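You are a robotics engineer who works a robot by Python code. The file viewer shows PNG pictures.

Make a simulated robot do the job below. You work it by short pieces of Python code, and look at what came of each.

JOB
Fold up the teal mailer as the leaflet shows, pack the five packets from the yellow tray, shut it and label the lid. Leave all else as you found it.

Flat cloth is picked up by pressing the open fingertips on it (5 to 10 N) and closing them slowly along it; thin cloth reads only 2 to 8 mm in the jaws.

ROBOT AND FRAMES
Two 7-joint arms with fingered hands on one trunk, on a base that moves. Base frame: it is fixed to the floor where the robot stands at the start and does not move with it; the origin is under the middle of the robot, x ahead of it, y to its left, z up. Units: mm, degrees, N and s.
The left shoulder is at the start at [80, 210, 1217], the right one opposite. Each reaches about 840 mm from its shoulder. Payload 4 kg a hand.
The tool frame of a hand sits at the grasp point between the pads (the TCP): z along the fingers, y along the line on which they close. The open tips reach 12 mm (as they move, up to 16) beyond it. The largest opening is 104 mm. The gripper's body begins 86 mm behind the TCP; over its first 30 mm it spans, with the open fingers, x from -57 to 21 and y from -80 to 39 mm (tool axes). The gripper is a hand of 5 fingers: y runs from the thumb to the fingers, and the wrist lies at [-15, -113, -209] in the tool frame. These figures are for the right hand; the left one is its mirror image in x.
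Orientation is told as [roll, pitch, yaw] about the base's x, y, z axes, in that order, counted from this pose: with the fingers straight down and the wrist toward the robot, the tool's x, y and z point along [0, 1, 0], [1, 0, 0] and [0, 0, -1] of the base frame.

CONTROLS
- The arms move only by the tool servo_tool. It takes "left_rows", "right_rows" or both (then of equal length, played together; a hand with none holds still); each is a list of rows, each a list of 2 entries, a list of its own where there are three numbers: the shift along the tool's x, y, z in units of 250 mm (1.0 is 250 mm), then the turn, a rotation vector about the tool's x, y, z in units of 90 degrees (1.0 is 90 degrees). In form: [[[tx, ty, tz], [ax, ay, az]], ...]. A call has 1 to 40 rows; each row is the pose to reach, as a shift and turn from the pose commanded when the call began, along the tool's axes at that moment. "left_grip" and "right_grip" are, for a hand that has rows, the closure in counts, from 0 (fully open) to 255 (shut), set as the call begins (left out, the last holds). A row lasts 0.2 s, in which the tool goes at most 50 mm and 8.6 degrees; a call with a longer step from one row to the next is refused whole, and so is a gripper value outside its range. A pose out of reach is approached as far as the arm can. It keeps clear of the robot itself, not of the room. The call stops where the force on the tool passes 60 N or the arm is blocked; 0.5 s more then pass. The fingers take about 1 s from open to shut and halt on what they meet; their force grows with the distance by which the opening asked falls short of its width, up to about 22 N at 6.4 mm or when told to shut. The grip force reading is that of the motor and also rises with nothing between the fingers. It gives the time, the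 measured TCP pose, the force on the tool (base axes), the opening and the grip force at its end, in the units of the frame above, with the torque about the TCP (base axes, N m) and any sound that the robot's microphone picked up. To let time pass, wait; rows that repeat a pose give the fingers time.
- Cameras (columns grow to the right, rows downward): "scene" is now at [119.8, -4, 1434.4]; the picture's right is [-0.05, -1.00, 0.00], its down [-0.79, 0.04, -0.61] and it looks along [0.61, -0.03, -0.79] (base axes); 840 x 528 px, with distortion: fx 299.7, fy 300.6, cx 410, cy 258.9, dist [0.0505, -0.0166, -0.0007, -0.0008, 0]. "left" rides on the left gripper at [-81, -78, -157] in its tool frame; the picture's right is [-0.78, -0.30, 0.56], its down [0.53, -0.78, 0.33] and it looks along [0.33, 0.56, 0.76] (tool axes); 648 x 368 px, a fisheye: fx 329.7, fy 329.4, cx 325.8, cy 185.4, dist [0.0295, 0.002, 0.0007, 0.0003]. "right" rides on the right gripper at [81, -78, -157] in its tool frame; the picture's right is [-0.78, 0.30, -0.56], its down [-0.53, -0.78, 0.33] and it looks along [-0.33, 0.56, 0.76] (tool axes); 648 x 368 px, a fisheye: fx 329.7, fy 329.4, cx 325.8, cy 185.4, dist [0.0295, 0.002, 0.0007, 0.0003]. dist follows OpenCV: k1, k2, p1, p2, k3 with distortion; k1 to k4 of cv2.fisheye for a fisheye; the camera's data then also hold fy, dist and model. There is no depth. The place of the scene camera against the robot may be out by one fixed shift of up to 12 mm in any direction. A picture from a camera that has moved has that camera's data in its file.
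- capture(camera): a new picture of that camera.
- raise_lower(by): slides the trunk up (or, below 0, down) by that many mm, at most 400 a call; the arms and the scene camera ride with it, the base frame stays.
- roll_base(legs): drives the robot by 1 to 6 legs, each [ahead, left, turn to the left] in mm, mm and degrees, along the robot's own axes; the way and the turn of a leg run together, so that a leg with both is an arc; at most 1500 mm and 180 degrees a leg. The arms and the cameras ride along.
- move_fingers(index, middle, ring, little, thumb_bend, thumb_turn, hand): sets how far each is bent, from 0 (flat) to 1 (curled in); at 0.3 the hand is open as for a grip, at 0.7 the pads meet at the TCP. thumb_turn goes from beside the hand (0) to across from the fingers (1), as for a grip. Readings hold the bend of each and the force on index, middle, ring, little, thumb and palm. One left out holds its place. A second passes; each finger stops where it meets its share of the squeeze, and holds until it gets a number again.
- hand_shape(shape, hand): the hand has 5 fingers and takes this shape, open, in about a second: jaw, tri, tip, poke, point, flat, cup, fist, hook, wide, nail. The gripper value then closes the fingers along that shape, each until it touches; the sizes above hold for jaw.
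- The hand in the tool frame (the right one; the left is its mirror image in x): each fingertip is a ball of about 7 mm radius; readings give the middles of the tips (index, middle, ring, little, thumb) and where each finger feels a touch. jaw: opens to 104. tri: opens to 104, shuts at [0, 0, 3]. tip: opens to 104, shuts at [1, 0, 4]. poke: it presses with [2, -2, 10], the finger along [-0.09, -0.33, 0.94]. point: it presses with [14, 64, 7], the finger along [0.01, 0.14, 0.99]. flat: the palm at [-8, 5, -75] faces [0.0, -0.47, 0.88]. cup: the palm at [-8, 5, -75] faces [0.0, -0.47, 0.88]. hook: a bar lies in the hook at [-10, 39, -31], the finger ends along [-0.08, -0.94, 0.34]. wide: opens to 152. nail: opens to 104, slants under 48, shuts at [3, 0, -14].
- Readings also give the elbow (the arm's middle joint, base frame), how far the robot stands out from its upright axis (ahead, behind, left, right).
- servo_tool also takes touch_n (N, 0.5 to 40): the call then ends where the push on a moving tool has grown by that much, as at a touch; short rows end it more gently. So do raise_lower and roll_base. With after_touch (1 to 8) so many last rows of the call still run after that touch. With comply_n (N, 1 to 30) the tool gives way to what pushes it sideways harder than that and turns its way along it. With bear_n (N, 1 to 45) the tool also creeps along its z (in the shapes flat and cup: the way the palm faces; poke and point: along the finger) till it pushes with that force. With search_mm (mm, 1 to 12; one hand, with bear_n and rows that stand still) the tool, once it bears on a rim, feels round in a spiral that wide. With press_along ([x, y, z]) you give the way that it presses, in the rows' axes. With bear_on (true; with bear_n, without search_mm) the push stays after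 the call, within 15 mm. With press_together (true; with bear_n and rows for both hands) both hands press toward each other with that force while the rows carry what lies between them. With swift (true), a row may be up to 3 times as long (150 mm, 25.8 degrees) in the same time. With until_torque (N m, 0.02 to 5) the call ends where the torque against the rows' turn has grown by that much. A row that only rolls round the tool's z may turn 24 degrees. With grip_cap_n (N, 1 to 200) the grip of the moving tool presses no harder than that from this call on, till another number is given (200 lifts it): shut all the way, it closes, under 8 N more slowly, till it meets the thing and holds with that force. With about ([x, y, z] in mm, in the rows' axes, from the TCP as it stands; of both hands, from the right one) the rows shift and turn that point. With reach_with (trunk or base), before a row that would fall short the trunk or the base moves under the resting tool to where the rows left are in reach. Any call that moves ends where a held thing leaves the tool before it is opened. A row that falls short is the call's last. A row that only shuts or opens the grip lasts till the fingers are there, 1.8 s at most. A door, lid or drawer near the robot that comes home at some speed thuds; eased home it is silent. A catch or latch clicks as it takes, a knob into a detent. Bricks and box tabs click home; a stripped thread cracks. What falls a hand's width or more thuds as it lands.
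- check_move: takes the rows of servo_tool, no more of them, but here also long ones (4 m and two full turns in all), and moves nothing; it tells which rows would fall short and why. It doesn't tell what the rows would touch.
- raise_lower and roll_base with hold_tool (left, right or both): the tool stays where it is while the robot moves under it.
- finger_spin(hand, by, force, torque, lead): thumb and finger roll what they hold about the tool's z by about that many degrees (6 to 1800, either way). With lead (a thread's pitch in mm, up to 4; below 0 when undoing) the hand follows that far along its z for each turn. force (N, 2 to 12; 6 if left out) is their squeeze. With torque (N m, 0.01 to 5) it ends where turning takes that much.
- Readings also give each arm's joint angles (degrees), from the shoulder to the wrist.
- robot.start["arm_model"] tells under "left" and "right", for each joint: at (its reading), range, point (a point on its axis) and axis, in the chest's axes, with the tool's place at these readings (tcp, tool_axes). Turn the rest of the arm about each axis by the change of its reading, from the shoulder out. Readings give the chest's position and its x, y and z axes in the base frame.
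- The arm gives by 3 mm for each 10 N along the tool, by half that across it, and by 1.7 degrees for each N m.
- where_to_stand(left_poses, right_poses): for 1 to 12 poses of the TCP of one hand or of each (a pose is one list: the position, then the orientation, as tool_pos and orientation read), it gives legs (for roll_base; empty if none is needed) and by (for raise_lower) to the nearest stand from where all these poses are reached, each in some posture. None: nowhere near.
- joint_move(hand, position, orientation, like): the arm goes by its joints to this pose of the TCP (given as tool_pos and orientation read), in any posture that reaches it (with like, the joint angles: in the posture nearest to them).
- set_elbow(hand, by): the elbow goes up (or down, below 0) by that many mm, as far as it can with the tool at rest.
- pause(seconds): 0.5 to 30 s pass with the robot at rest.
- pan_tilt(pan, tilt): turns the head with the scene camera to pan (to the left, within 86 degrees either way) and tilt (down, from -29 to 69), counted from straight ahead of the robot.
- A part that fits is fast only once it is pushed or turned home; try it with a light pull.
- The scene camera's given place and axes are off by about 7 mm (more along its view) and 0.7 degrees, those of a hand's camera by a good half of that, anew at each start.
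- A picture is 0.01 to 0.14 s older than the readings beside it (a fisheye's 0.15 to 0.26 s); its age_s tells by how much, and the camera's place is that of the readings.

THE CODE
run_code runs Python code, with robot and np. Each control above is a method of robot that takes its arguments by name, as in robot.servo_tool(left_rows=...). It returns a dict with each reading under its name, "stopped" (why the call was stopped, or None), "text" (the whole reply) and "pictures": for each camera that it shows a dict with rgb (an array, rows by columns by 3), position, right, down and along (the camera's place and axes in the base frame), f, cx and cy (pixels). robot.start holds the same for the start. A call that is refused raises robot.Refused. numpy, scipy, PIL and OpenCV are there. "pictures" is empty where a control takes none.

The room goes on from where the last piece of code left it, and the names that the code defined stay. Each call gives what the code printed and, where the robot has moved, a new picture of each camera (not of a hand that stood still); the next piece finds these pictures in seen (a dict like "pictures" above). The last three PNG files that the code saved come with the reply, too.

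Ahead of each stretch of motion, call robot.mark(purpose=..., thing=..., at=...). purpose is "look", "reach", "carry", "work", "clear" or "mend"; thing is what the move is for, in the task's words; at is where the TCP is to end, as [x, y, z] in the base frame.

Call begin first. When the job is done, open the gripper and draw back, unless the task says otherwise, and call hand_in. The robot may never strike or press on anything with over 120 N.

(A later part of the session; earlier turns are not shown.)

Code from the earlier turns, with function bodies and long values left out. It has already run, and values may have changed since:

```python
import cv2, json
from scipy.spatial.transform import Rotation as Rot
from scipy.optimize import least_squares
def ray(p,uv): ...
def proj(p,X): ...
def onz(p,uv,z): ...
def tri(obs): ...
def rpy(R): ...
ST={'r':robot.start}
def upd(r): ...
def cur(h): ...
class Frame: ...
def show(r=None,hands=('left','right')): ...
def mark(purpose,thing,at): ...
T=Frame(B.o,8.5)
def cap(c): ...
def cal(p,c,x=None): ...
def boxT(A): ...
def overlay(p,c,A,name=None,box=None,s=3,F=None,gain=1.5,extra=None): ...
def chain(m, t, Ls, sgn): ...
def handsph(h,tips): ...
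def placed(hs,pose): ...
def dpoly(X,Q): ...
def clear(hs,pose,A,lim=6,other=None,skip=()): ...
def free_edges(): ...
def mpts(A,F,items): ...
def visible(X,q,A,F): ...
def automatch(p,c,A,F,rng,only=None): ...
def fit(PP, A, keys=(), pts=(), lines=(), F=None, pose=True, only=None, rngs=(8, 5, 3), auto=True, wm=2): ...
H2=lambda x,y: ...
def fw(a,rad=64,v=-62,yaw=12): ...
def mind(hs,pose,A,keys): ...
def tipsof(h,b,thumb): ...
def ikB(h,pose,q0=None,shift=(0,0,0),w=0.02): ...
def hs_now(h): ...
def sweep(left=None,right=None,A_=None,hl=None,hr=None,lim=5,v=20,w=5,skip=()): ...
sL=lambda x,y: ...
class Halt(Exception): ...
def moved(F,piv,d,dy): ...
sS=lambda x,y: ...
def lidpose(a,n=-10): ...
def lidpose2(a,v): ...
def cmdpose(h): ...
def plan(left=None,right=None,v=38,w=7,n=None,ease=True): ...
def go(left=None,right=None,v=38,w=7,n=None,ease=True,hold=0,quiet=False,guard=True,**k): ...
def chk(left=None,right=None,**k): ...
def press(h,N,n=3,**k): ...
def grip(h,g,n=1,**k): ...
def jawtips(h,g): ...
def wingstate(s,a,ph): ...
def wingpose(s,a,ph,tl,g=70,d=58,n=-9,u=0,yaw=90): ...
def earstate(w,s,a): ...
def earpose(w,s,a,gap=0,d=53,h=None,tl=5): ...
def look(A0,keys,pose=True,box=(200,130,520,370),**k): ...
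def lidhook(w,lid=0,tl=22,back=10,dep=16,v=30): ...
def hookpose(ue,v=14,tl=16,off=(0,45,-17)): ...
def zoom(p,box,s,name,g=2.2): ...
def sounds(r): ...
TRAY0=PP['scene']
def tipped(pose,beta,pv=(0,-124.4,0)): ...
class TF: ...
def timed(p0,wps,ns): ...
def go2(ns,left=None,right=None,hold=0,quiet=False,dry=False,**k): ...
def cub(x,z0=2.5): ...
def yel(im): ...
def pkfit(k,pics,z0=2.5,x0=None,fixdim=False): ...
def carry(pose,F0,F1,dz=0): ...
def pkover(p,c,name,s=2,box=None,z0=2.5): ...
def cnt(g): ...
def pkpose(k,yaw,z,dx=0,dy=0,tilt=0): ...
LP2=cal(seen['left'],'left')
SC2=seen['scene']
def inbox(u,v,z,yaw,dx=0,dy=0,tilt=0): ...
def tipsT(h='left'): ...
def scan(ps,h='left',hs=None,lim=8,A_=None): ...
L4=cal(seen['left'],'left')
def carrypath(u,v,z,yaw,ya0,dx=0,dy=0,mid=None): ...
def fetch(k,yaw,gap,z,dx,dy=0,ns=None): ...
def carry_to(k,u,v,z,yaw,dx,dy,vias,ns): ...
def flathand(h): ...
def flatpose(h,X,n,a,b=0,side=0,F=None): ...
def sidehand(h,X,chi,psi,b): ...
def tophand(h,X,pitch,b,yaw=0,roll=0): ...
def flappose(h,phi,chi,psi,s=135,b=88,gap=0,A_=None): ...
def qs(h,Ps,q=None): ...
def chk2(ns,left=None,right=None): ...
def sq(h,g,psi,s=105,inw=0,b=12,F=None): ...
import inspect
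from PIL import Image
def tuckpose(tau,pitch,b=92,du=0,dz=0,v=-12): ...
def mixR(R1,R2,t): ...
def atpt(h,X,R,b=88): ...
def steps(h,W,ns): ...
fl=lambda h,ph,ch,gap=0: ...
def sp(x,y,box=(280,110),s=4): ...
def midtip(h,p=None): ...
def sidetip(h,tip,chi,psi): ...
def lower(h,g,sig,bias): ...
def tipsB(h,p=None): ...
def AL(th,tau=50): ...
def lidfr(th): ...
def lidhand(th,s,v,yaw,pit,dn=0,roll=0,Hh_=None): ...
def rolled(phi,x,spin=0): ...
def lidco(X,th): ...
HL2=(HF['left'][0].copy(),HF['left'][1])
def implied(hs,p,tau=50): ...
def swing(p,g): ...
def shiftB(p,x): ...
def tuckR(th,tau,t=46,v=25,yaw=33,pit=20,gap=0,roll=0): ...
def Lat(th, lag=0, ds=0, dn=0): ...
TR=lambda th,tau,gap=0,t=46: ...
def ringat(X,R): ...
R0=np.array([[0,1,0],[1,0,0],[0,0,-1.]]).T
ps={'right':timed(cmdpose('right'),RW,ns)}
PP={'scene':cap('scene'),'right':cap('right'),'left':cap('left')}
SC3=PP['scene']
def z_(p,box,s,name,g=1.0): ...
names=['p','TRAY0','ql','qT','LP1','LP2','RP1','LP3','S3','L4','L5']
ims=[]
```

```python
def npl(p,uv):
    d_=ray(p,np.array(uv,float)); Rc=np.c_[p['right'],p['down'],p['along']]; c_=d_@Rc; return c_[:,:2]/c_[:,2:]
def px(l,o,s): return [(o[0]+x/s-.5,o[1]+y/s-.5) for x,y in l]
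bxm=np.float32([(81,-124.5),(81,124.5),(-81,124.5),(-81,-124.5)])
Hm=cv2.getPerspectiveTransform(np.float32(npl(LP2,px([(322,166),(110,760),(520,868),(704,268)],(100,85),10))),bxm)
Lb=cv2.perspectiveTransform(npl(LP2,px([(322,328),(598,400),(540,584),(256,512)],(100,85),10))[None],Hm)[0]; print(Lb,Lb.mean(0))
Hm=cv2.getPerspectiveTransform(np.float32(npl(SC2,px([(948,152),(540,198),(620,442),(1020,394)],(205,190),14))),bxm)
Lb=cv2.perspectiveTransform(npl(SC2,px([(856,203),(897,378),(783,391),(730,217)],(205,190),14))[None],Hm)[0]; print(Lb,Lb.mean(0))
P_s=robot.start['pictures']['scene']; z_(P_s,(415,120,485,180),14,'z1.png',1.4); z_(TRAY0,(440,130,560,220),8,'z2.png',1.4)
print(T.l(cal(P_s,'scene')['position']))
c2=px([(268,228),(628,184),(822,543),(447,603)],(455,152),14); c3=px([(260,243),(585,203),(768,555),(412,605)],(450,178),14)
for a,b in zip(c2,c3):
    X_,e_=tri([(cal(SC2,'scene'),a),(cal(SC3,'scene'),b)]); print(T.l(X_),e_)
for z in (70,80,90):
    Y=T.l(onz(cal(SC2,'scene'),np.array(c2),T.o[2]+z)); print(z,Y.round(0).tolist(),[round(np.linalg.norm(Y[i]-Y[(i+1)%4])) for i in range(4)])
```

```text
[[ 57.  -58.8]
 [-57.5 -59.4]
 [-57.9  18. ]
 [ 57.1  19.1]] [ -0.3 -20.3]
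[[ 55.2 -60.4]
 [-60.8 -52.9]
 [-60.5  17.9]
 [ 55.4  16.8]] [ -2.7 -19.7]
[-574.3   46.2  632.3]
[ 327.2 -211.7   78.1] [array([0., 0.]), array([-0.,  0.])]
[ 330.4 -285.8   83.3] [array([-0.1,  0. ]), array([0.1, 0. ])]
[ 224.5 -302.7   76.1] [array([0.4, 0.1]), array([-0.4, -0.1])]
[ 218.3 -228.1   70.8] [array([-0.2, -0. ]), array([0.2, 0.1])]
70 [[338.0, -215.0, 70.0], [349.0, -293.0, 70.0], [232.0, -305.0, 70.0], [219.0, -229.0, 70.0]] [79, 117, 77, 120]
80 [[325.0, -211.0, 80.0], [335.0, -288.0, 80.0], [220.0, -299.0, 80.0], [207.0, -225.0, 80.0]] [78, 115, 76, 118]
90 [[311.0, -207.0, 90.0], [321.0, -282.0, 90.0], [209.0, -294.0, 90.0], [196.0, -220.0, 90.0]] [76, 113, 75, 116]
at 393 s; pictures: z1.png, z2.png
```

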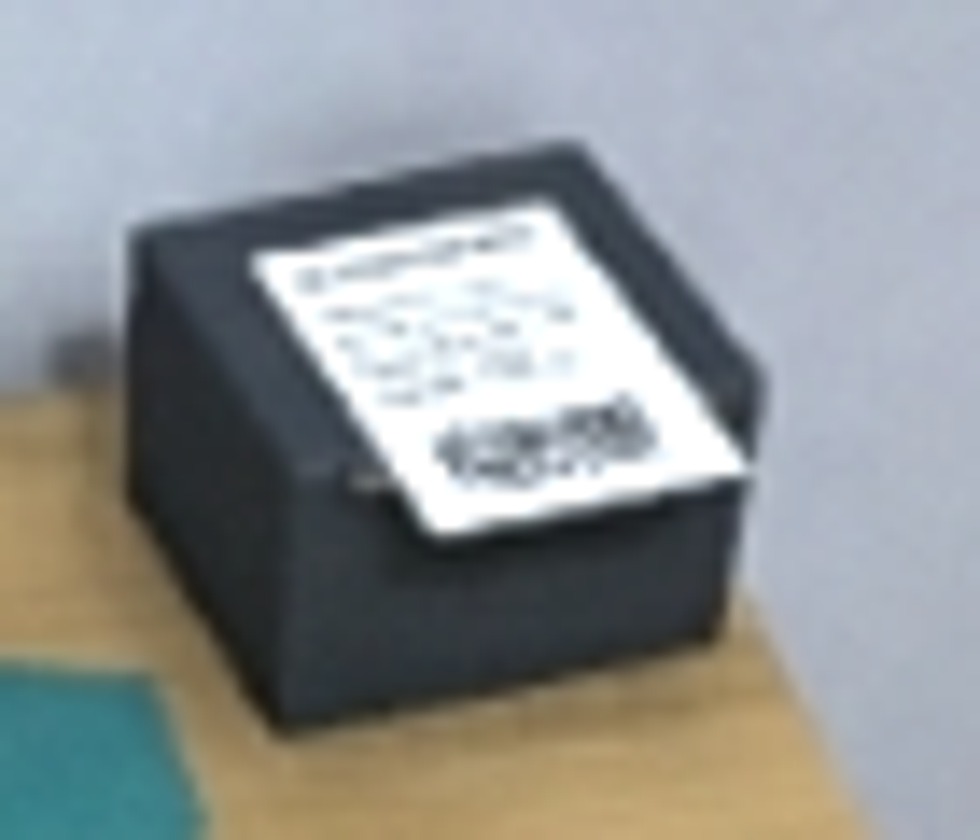

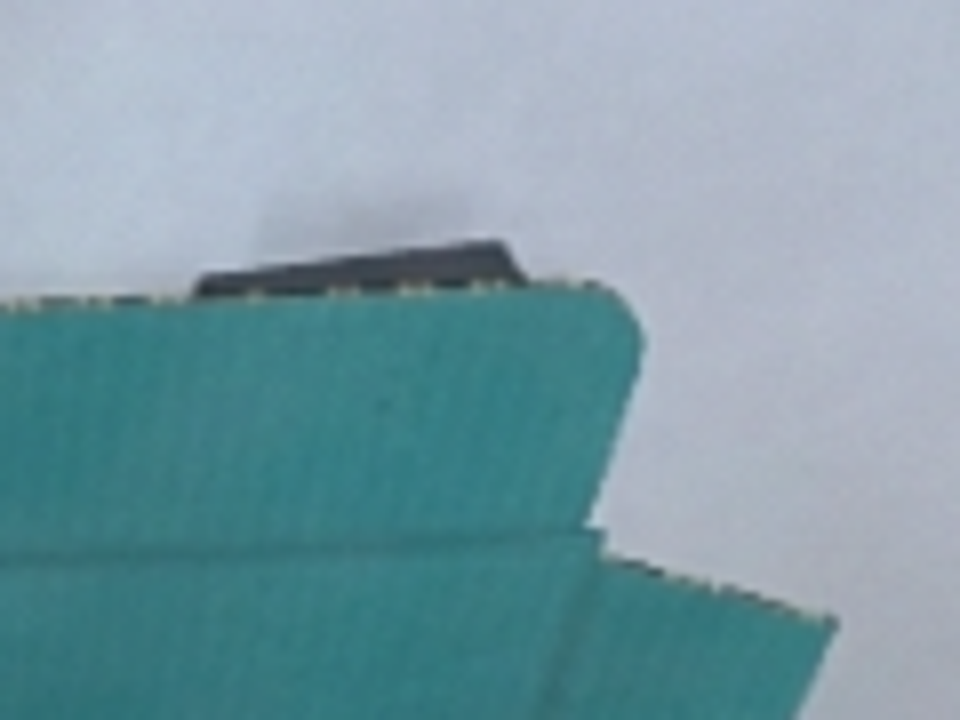

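```python
OBS=[(cal(SC3,'scene'),dict(zip('tBL tBR tFR tFL bFL bFR bBL'.split(),px([(143,183),(630,124),(797,432),(272,505),(228,733),(712,668),(108,420)],(450,178),14)))|dict(zip('lBL lBR lFR lFL'.split(),c3))),
(cal(SC2,'scene'),dict(zip('tBL tBR tFR tFL bFR bBL'.split(),px([(137,178),(668,108),(862,422),(282,503),(762,708),(100,440)],(455,152),14)))|dict(zip('lBL lBR lFR lFL'.split(),c2))),
(cal(P_s,'scene'),dict(zip('tBL tBR tFR tFL bFL bFR bBL lBL lBR lFR lFL'.split(),px([(132,228),(578,138),(768,372),(295,468),(280,743),(720,640),(128,500),(250,256),(547,203),(752,468),(436,537)],(415,120),14))))]
def dpt(x,k):
    u,v,yaw,Ld,Wd,Hd,ov,ll,lw,lv,lz=x[:11]; sv=1 if k[2]=='L' else -1
    if k[0]=='l': P=[-ov+(ll if k[1]=='B' else 0),lv+sv*lw/2,Hd+lz]
    else: P=[Ld if k[1]=='B' else 0,sv*Wd/2,Hd if k[0]=='t' else 0]
    return Frame(T.w([u,v,0]),T.yaw+yaw).w(P)
def rs_(x): return np.concatenate([proj(q_,dpt(x,k))[0]-uv for q_,o in OBS for k,uv in o.items()]+[[(x[10]-1)*0.5]])
s_=least_squares(rs_,[255,-265,8,120,120,78,30,114,76,0,1.]); XD=s_.x; print(dict(zip('u v yaw L W H ov ll lw lv lz'.split(),XD.round(1))),np.sqrt(np.mean(s_.fun**2)))
print([T.l(dpt(XD,k)).round(0) for k in ('lFL','lFR','lBL','lBR')])
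print(T.l(ST['r']['chest position']))
```

```text
{'u': np.float64(256.7), 'v': np.float64(-261.6), 'yaw': np.float64(7.1), 'L': np.float64(107.2), 'W': np.float64(117.7), 'H': np.float64(72.8), 'ov': np.float64(35.5), 'll': np.float64(117.1), 'lw': np.float64(77.5), 'lv': np.float64(0.2), 'lz': np.float64(1.3)} 0.2693680699982113
[array([ 217., -227.,   74.]), array([ 226., -304.,   74.]), array([ 333., -213.,   74.]), array([ 342., -290.,   74.])]
[-530.7    6.4  496.5]
at 393 s; pictures: none, as the robot has not moved
```

```python
A1,B1=fit(PP,dict(AL(-1.5,88),dustL=89,dustR=89,front=87),['back'],rngs=(5,3,2),only=None)
overlay(PP['scene'],'scene',A1,'s.png',box=(330,260,500,390),s=6,F=B1)
D=Frame(T.w([XD[0],XD[1],0]),T.yaw+XD[2])   # dispenser frame: origin under the middle of its front face
ZL=XD[5]+XD[10]; OV=34.5
def pinch(F,X,tilt,yaw=0,roll=0):
    R=F.R@Rot.from_euler('z',yaw,degrees=True).as_matrix()@Rot.from_euler('x',roll,degrees=True).as_matrix()@Rot.from_euler('y',-tilt,degrees=True).as_matrix()@R0
    return F.w(X)-R@np.array([-2,0,3.]),R
hsT=handsph('right',jawtips('right',36))
for dz in (0,-60,-100):
    q=None
    for nm,p in (('pre',pinch(D,[-OV-50,0,ZL+6],55)),('grasp',pinch(D,[-OV+15,0,ZL],55)),('grasp60',pinch(D,[-OV+15,0,ZL],60)),('lift',pinch(D,[-OV-20,0,ZL+60],60)),('place55',pinch(B1,[-45,-20,100],55)),('place70',pinch(B1,[-42,-20,115],70))):
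        q,e=ikB('right',p,q,shift=(0,0,dz)); print(dz,nm,np.round(q),round(e,1),clear(hsT,p,A1,lim=25) if dz==0 else '')
```

```text
fit: shift [ 1.9 -1.9 -0. ] T pose [-89.2  -5.1] 14.0 {'back': 89} n {'scene': 12, 'right': 0, 'left': 0} rms 0.03 []
0 pre [  -2.   33.   50.   35.   98.  -45. -136.] 0.0 {}
0 grasp [  12.   49.   52.    2.  100.  -45. -158.] 9.6 {}
0 grasp60 [  12.   48.   54.    2.  101.  -50. -160.] 20.4 {'table:wrist': 22}
0 lift [  -3.   37.   50.   36.   99.  -45. -135.] 0.0 {}
0 place55 [  36.  -39.  -29.   91.  134.  -37. -159.] 0.0 {'front:thumb2': 2, 'front:thumb1': 23, 'front:thumb3': 3, 'lid:thumb2': -3, 'lid:thumb3': -8, 'tuck:thumb2': -3, 'tuck:thumb3': -2}
0 place70 [  41.  -34.  -30.   79.  141.  -58. -166.] 0.0 {'front:thumb2': 9, 'front:thumb1': 19, 'front:thumb3': 13, 'lid:thumb2': 4, 'lid:thumb1': 23, 'lid:thumb3': 5, 'tuck:thumb2': 5, 'tuck:thumb1': 23, 'tuck:thumb3': 6}
-60 pre [  -6.   29.   42.   52.   94.  -37. -118.] 0.0 
-60 grasp [   1.   44.   44.   28.   97.  -38. -135.] 0.0 
-60 grasp60 [   4.   45.   48.   20.  102.  -45. -146.] 0.0 
-60 lift [  -6.   34.   42.   52.   94.  -38. -118.] 0.0 
-60 place55 [  34.  -43.  -30.  104.  125.  -29. -150.] 0.0 
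-60 place70 [  41.  -41.  -30.   93.  135.  -51. -160.] 0.0 
-100 pre [  -4.   27.   34.   61.   88.  -33. -104.] 0.0 
-100 grasp [  -1.   41.   37.   40.   93.  -33. -120.] 0.0 
-100 grasp60 [  -1.   42.   43.   35.  100.  -39. -132.] 0.0 
-100 lift [  -6.   33.   37.   59.   87.  -34. -106.] 0.0 
-100 place55 [  33.  -46.  -32.  112.  117.  -24. -142.] 0.0 
-100 place70 [  41.  -45.  -31.  102.  129.  -47. -155.] 0.0
at 393 s; pictures: s.png
```

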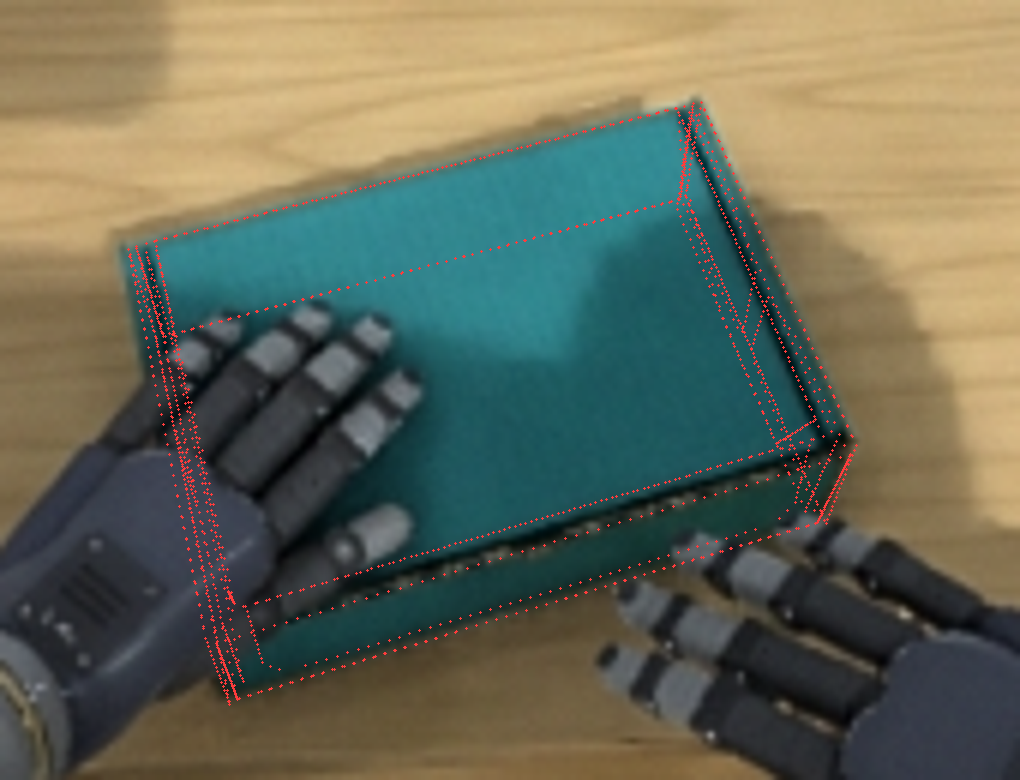

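```python
B=Frame(B1.w([0,1,0]),B1.yaw); A=dict(A1)
def Ltip(X,yaw=-72,pit=15,roll=0): return tophand('left',np.array(X,float)-[0,0,7.5],pit,0,yaw,roll)
Lwait=Ltip([42,70,112]); print(np.round(ikB('left',Lwait)[0]),np.round(ikB('left',Lwait,shift=(0,0,-100))[0]),np.round(ikB('left',Ltip([42,-20,86]),shift=(0,0,-100))[0]))
Pre=pinch(D,[-OV-42,0,ZL+2],55)
print(T.l(cur('right')[0]),rpy(T.R.T@cur('right')[1]),T.l(Pre[0]))
RW=[pinch(T,[-190,-225,120],28,32),pinch(T,[0,-283,105],48,12),Pre]
LW=[shiftB(cur('left'),[3,4,16]),Lwait,Lwait]
ns=[6,6,6]; steps('right',RW,ns); steps('left',LW,ns)
chk2(ns,left=LW,right=RW)
ps={'right':timed(cmdpose('right'),RW,ns),'left':timed(cmdpose('left'),LW,ns)}
print(scan(ps,'right',handsph('right',jawtips('right',70)),lim=45)); print(scan(ps,'left',HL2,lim=10))
q=None
for p in ps['right'][::3]+[Pre]: q,e=ikB('right',p,q); print(np.round(q))
```

```text
[ 30.  -2. -13.  97.  48. -82. -76.] [ 30.   5. -15. 111.  49. -95. -60.] [ 19.   5. -23. 106.  42. -78. -50.]
[-280.8 -120.5   98.2] [ 0.2 -8.1 50.2] [ 178.1 -269.4   77.8]
[(7, np.float64(1.4)), (19, np.float64(3.6)), (27, np.float64(5.1)), (30, np.float64(5.9)), (30, np.float64(5.9)), (26, np.float64(5.1)), (27, np.float64(4.9)), (32, np.float64(5.4)), (35, np.float64(5.5)), (36, np.float64(5.1)), (36, np.float64(4.3)), (33, np.float64(3.0)), (35, np.float64(2.1)), (40, np.float64(2.0)), (40, np.float64(1.8)), (35, np.float64(1.4)), (25, np.float64(0.9)), (9, np.float64(0.3))]
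[(1, np.float64(0.1)), (2, np.float64(0.1)), (3, np.float64(0.2)), (4, np.float64(0.2)), (4, np.float64(0.1)), (4, np.float64(0.1)), (7, np.float64(1.6)), (13, np.float64(3.9)), (16, np.float64(5.0)), (15, np.float64(5.0)), (11, np.float64(3.9)), (5, np.float64(1.5)), (0, np.float64(0.0)), (0, np.float64(0.0)), (0, np.float64(0.0)), (0, np.float64(0.0)), (0, np.float64(0.0)), (0, np.float64(0.0))]
[ 6 12 18] every row is in reach
{'other': (133, 0), 'table:thumb3': (33, 17)}
{'front:thumb2': (6, 0), 'front:thumb1': (3, 0), 'lid:ring2': (1, 0), 'lid:thumb1': (-1, 0), 'lid:little3': (7, 0), 'lid:middle1': (-1, 0), 'lid:thumb3': (-6, 0), 'lid:middle2': (-5, 0), 'lid:middle3': (-8, 0), 'lid:index2': (-3, 0), 'lid:index1': (1, 0), 'lid:palm': (3, 0), 'lid:ring3': (-3, 0), 'lid:ring1': (5, 0), 'lid:index3': (-7, 0), 'lid:thumb2': (-4, 0), 'tuck:thumb2': (0, 0), 'tuck:thumb1': (0, 0), 'tuck:thumb3': (2, 0), 'earFL:thumb2': (9, 0), 'earFL:thumb1': (5, 0), 'dustL:thumb1': (2, 0), 'dustL:middle1': (8, 0), 'dustL:palm': (6, 0), 'dustL:ring1': (9, 0), 'dustL:thumb2': (5, 0), 'sideL:thumb2': (9, 0), 'sideL:thumb1': (3, 0), 'stripL:thumb2': (6, 0), 'stripL:thumb1': (2, 0), 'stripL:palm': (10, 0), 'innerL:thumb2': (6, 0), 'innerL:thumb1': (2, 0), 'innerL:palm': (10, 0), 'other': (99, 0)}
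[-11. -41.  17. 127.  51. -61. -63.]
[ -6. -37.  31. 120.  72. -63. -75.]
[ -2. -27.  35. 110.  82. -60. -81.]
[ -1. -14.  32.  94.  90. -47. -91.]
[  -1.    3.   32.   75.   97.  -41. -105.]
[  -0.   26.   37.   44.  105.  -42. -129.]
[   3.   34.   39.   30.  108.  -44. -140.]
at 393 s; pictures: scene
```

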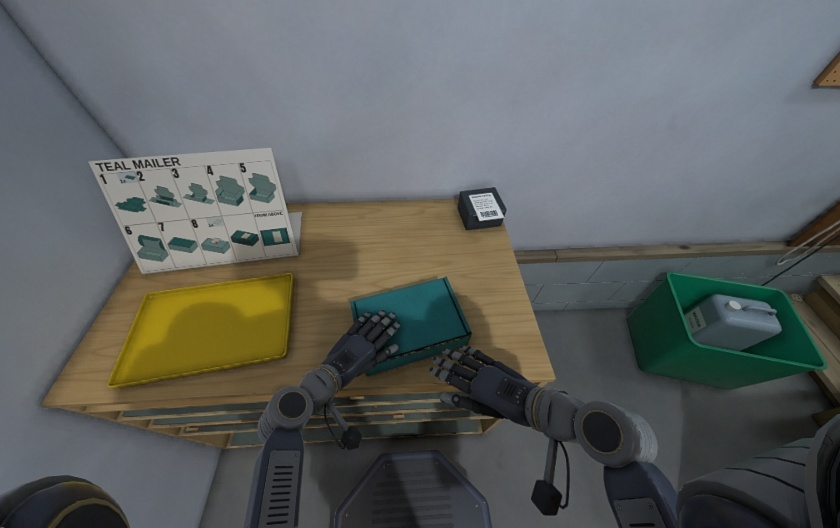

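```python
mark('reach','label',pinch(D,[-OV+15,0,ZL],55)[0])
upd(robot.hand_shape(shape='tri',hand='right'))
r=go2(ns,left=LW,right=RW,right_grip=160,quiet=True)
r=upd(robot.raise_lower(by=-100,hold_tool='both')); show(r)
print(r['right_fingertips'],D.l(cur('right')[0]),rpy(D.R.T@cur('right')[1]))
PP={'scene':cap('scene'),'right':cap('right'),'left':cap('left')}
LBL=np.array([dpt(XD,k) for k in 'lFL lFR lBL lBR tFL tFR tBL tBR bFL bFR bBL'.split()])
overlay(PP['right'],'right',None,'r.png',s=2,extra=LBL); overlay(PP['scene'],'scene',None,'s.png',box=(440,150,560,260),s=8,extra=LBL);  overlay(PP['left'],'left',A,'l.png',s=2,extra=LBL);
```

```text
t 400.8 stopped: None
left B [  2.2 158.   68.1] rpyB [ -0.4 -13.4 -72.2] F [ 0.3 -0.4  0. ] gap 95.8 ff [0.1, 0.0, 0.1, 0.0, 0.0, 0.0]
   idx [ 17.7  71.4 115.3] mid [ 43.1  66.6 111. ] thumb [-22.9 104.3 127.5] q [ 28.   5. -12. 111.  49. -95. -60.]
right B [ 195.3 -320.9   78.6] rpyB [ -0.7 -54.8  -6.4] F [-0.8  0.1 -0.2] gap 38.6 ff [0.1, 0.0, 0.0, 0.1, 0.0, 0.0]
   idx [ 215.3 -314.    98.5] mid [ 212.  -331.4   97.9] thumb [ 181.1 -318.7   54.2] q [  -1.   27.   28.   60.   92.  -31. -106.]
[[9.1, 27.2, 4.0], [-8.5, 26.0, 3.5], [-24.7, -6.3, -55.0], [-36.6, -7.5, -61.7], [0.7, -28.2, 2.3]] [-79.3   3.   78.6] [ -0.7 -54.8   0.5]
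at 401 s; pictures: scene, right, left, r.png, s.png, l.png
```

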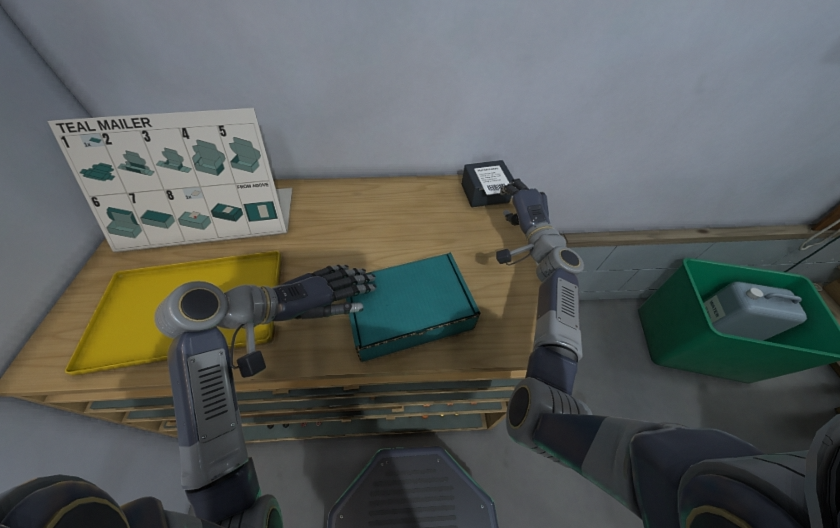

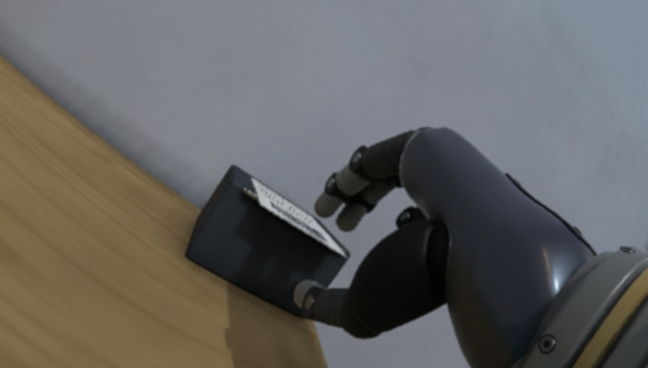

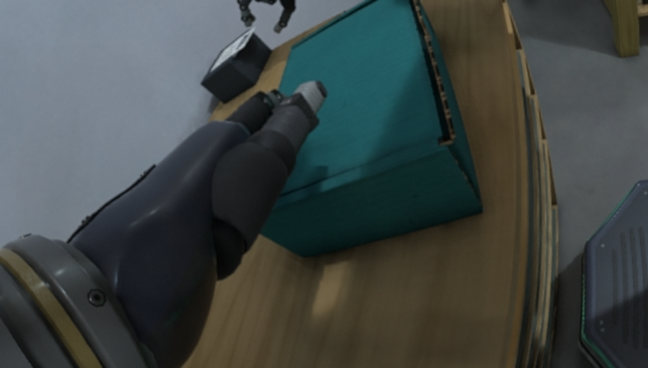

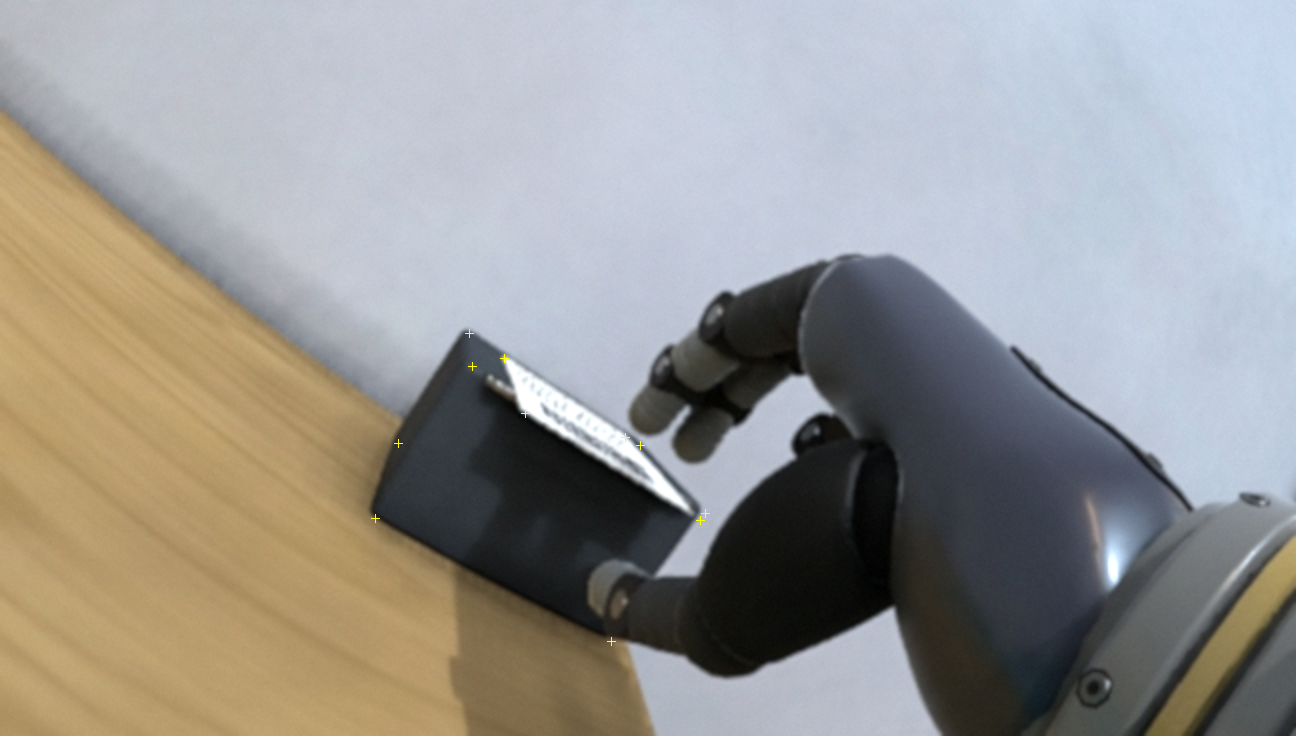

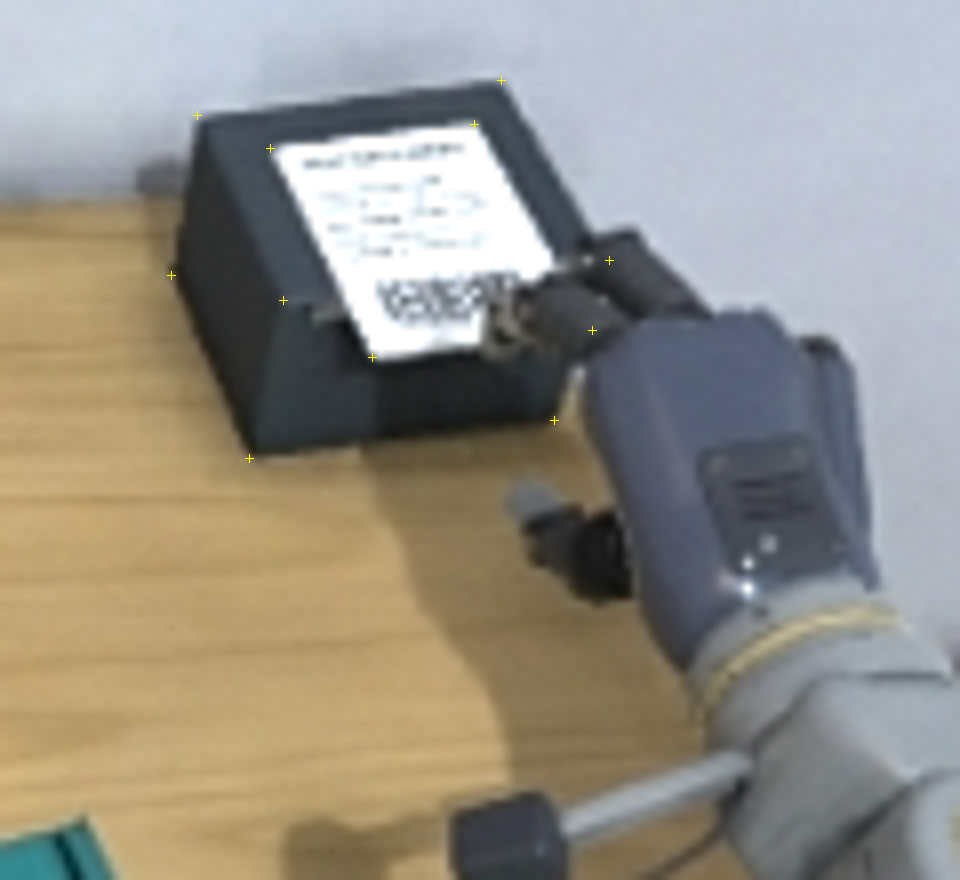

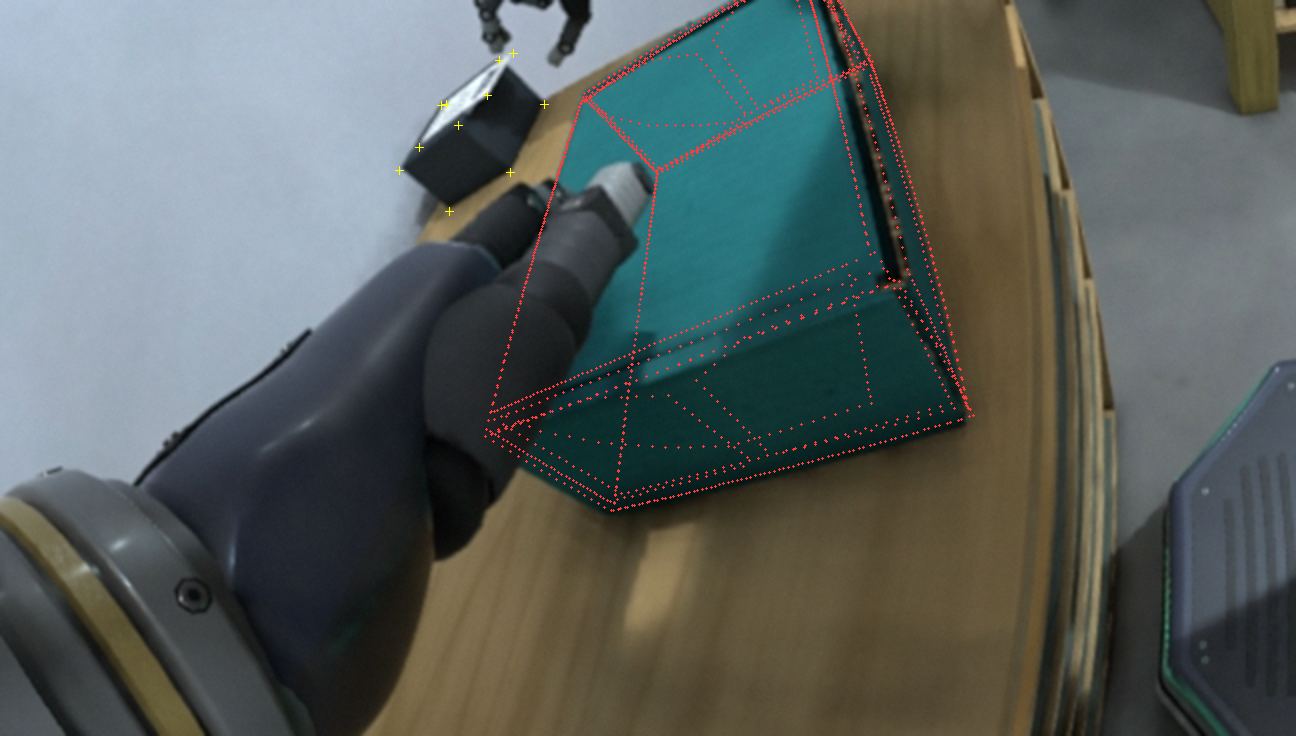

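```python
def pinch(F,X,tilt,yaw=0,roll=0):
    R=F.R@Rot.from_euler('z',yaw,degrees=True).as_matrix()@Rot.from_euler('x',roll,degrees=True).as_matrix()@Rot.from_euler('y',-tilt,degrees=True).as_matrix()@R0
    return F.w(X)-R@np.array([0,0,3.]),R
G=pinch(D,[-OV+14,0.5,74.5],57)
r=go2([4],right=[G],quiet=True)
r=grip('right',255,n=4,grip_cap_n=14); show(r,['right'])
p,R=cur('right'); print(D.l(p+np.array(r['right_fingertips'])@R.T),r['right_grasp_force'],r['right_torque'])
PP={'scene':cap('scene'),'right':cap('right'),'left':cap('left')}
overlay(PP['right'],'right',None,'r.png',box=(120,100,480,368),s=3,extra=LBL); overlay(PP['left'],'left',None,'l.png',box=(180,0,320,120),s=7,extra=LBL);
```

```text
t 404.6 stopped: None
right B [ 251.2 -332.1   81.4] rpyB [  0.7 -57.5  -7.5] F [ 0.  -1.2  4.5] gap 0.0 ff [11.7, 4.9, 0.0, 0.0, 11.9, 0.1]
   idx [ 260.7 -322.2   85. ] mid [ 256.1 -341.9   85.3] thumb [ 251.  -332.8   76.6] q [   1.   39.   33.   40.  100.  -34. -124.]
  >> right_touch: [[9.9, 3.4, 6.5], [-7.6, 3.3, 6.1], -, -, [0.6, 0.6, -0.7]]
[[-14.2   9.6  85. ]
 [-16.5 -10.5  85.3]
 [-77.8 -27.2 107.1]
 [-82.7 -37.6 111. ]
 [-22.6  -2.1  76.6]] 14.0 [0.12, -0.07, -0.04]
at 405 s; pictures: scene, right, r.png, l.png
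```

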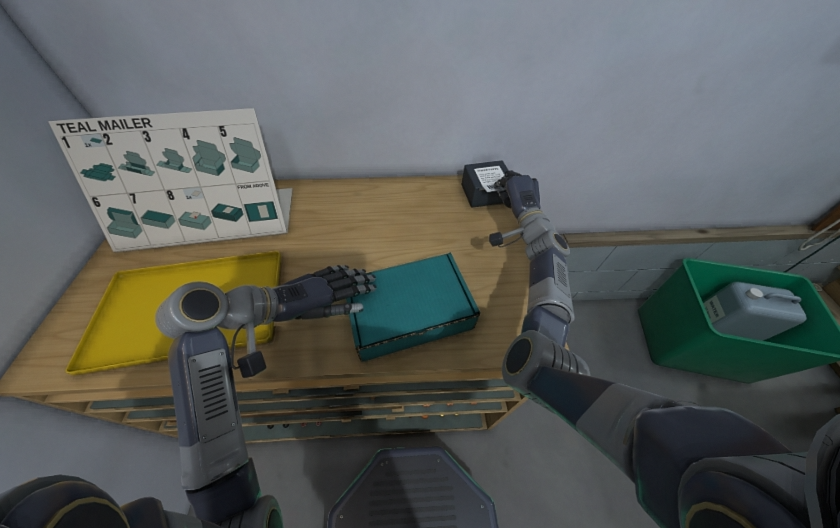

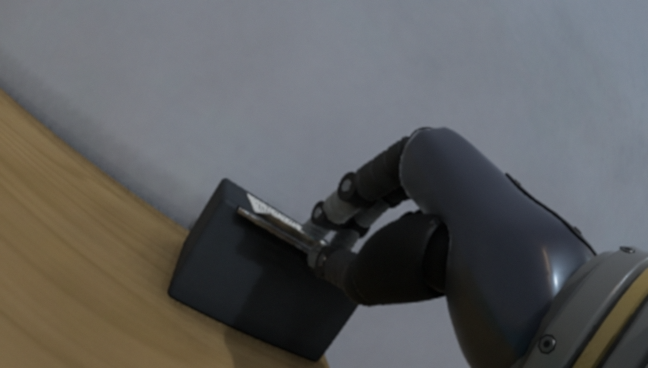

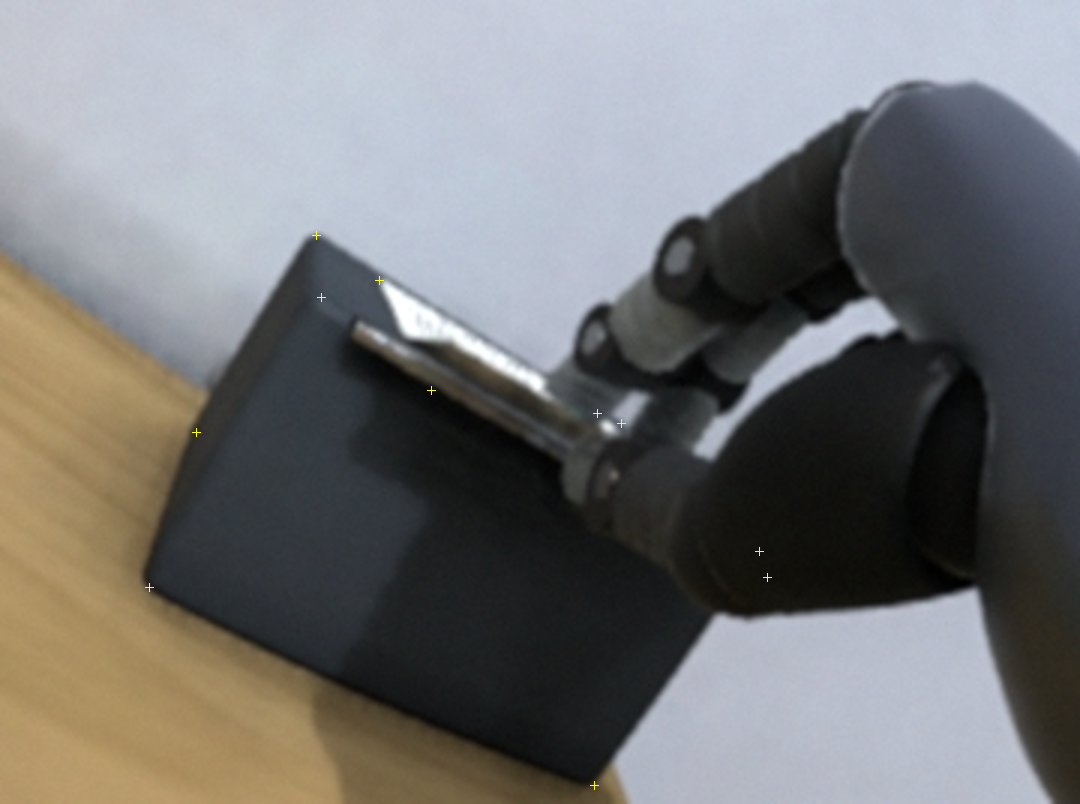

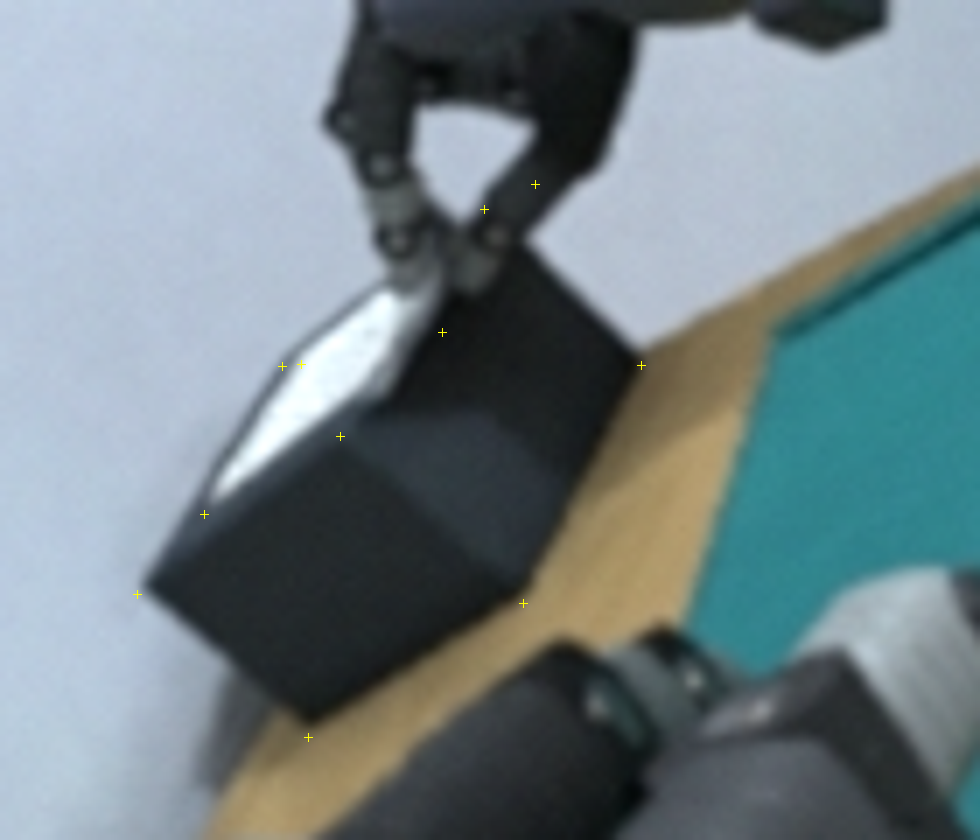

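```python
def shiftF(F,p,x): return p[0]+F.R@np.array(x,float),p[1]
mark('carry','label',pinch(B,[-44,-20,100],57)[0])
pr=cmdpose('right')
r=go([shiftF(D,pr,[-18,0,34])],n=7,ease=False,touch_n=10)
PP={'scene':cap('scene'),'right':cap('right'),'left':cap('left')}
overlay(PP['right'],'right',None,'r.png',box=(120,100,480,368),s=3,extra=LBL); overlay(PP['left'],'left',None,'l.png',box=(180,0,320,120),s=7,extra=LBL); overlay(PP['scene'],'scene',None,'s.png',box=(440,150,560,260),s=8,extra=LBL);
```

```text
Traceback (most recent call last):
  File "code196", line 4, in <module>
    r=go([shiftF(D,pr,[-18,0,34])],n=7,ease=False,touch_n=10)
  File "code55", line 20, in go
    if 'fall short' in t: raise Halt(t[:600])
                          ^^^^^^^^^^^^^^^^^^^
Halt: left hand would fall short: row 11, 12 (row 11: joint 4 at its end (1 is at the shoulder); short by 42.0 mm and 6.0 degrees; no clear posture reaches the last pose from here; it does with the base 141.0 mm ahead and -141.0 to the left; with reach_with the robot looks for a place from which the rows are in reach)
left fingertips at the last pose, as now bent (base frame): [[985.0, -196.0, 1008.0], [989.0, -171.0, 1014.0], [975.0, -153.0, 1010.0], [946.0, -137.0, 998.0], [955.0, -234.0, 986.0]]
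at 405 s; pictures: scene
```

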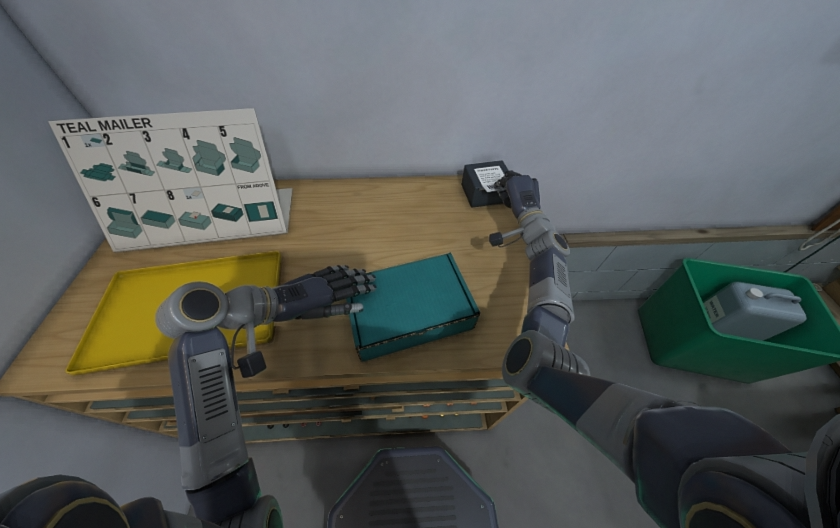

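```python
r=go(right=[shiftF(D,pr,[-18,0,34])],n=7,ease=False,touch_n=10)
PP={'scene':cap('scene'),'right':cap('right'),'left':cap('left')}
overlay(PP['right'],'right',None,'r.png',box=(120,100,480,368),s=3,extra=LBL); overlay(PP['left'],'left',None,'l.png',box=(180,0,320,120),s=7,extra=LBL); overlay(PP['scene'],'scene',None,'s.png',box=(440,150,560,260),s=8,extra=LBL);
```

```text
t 406.4 stopped: None
right B [ 233.2 -328.2  111.7] rpyB [  0.8 -57.2  -7.5] F [0.2 0.8 0.2] gap 0.0 ff [6.7, 5.7, 0.1, 0.0, 12.4, 0.1]
   idx [ 240.2 -319.4  114. ] mid [ 238.5 -339.2  115.7] thumb [ 233.1 -328.8  106.9] q [  -0.   34.   28.   54.   92.  -30. -108.]
  >> right_touch: [[9.4, 0.6, 3.6], [-9.2, 2.1, 2.0], -, -, [0.9, 0.9, 1.8]]
at 406 s; pictures: scene, right, r.png, l.png, s.png
```

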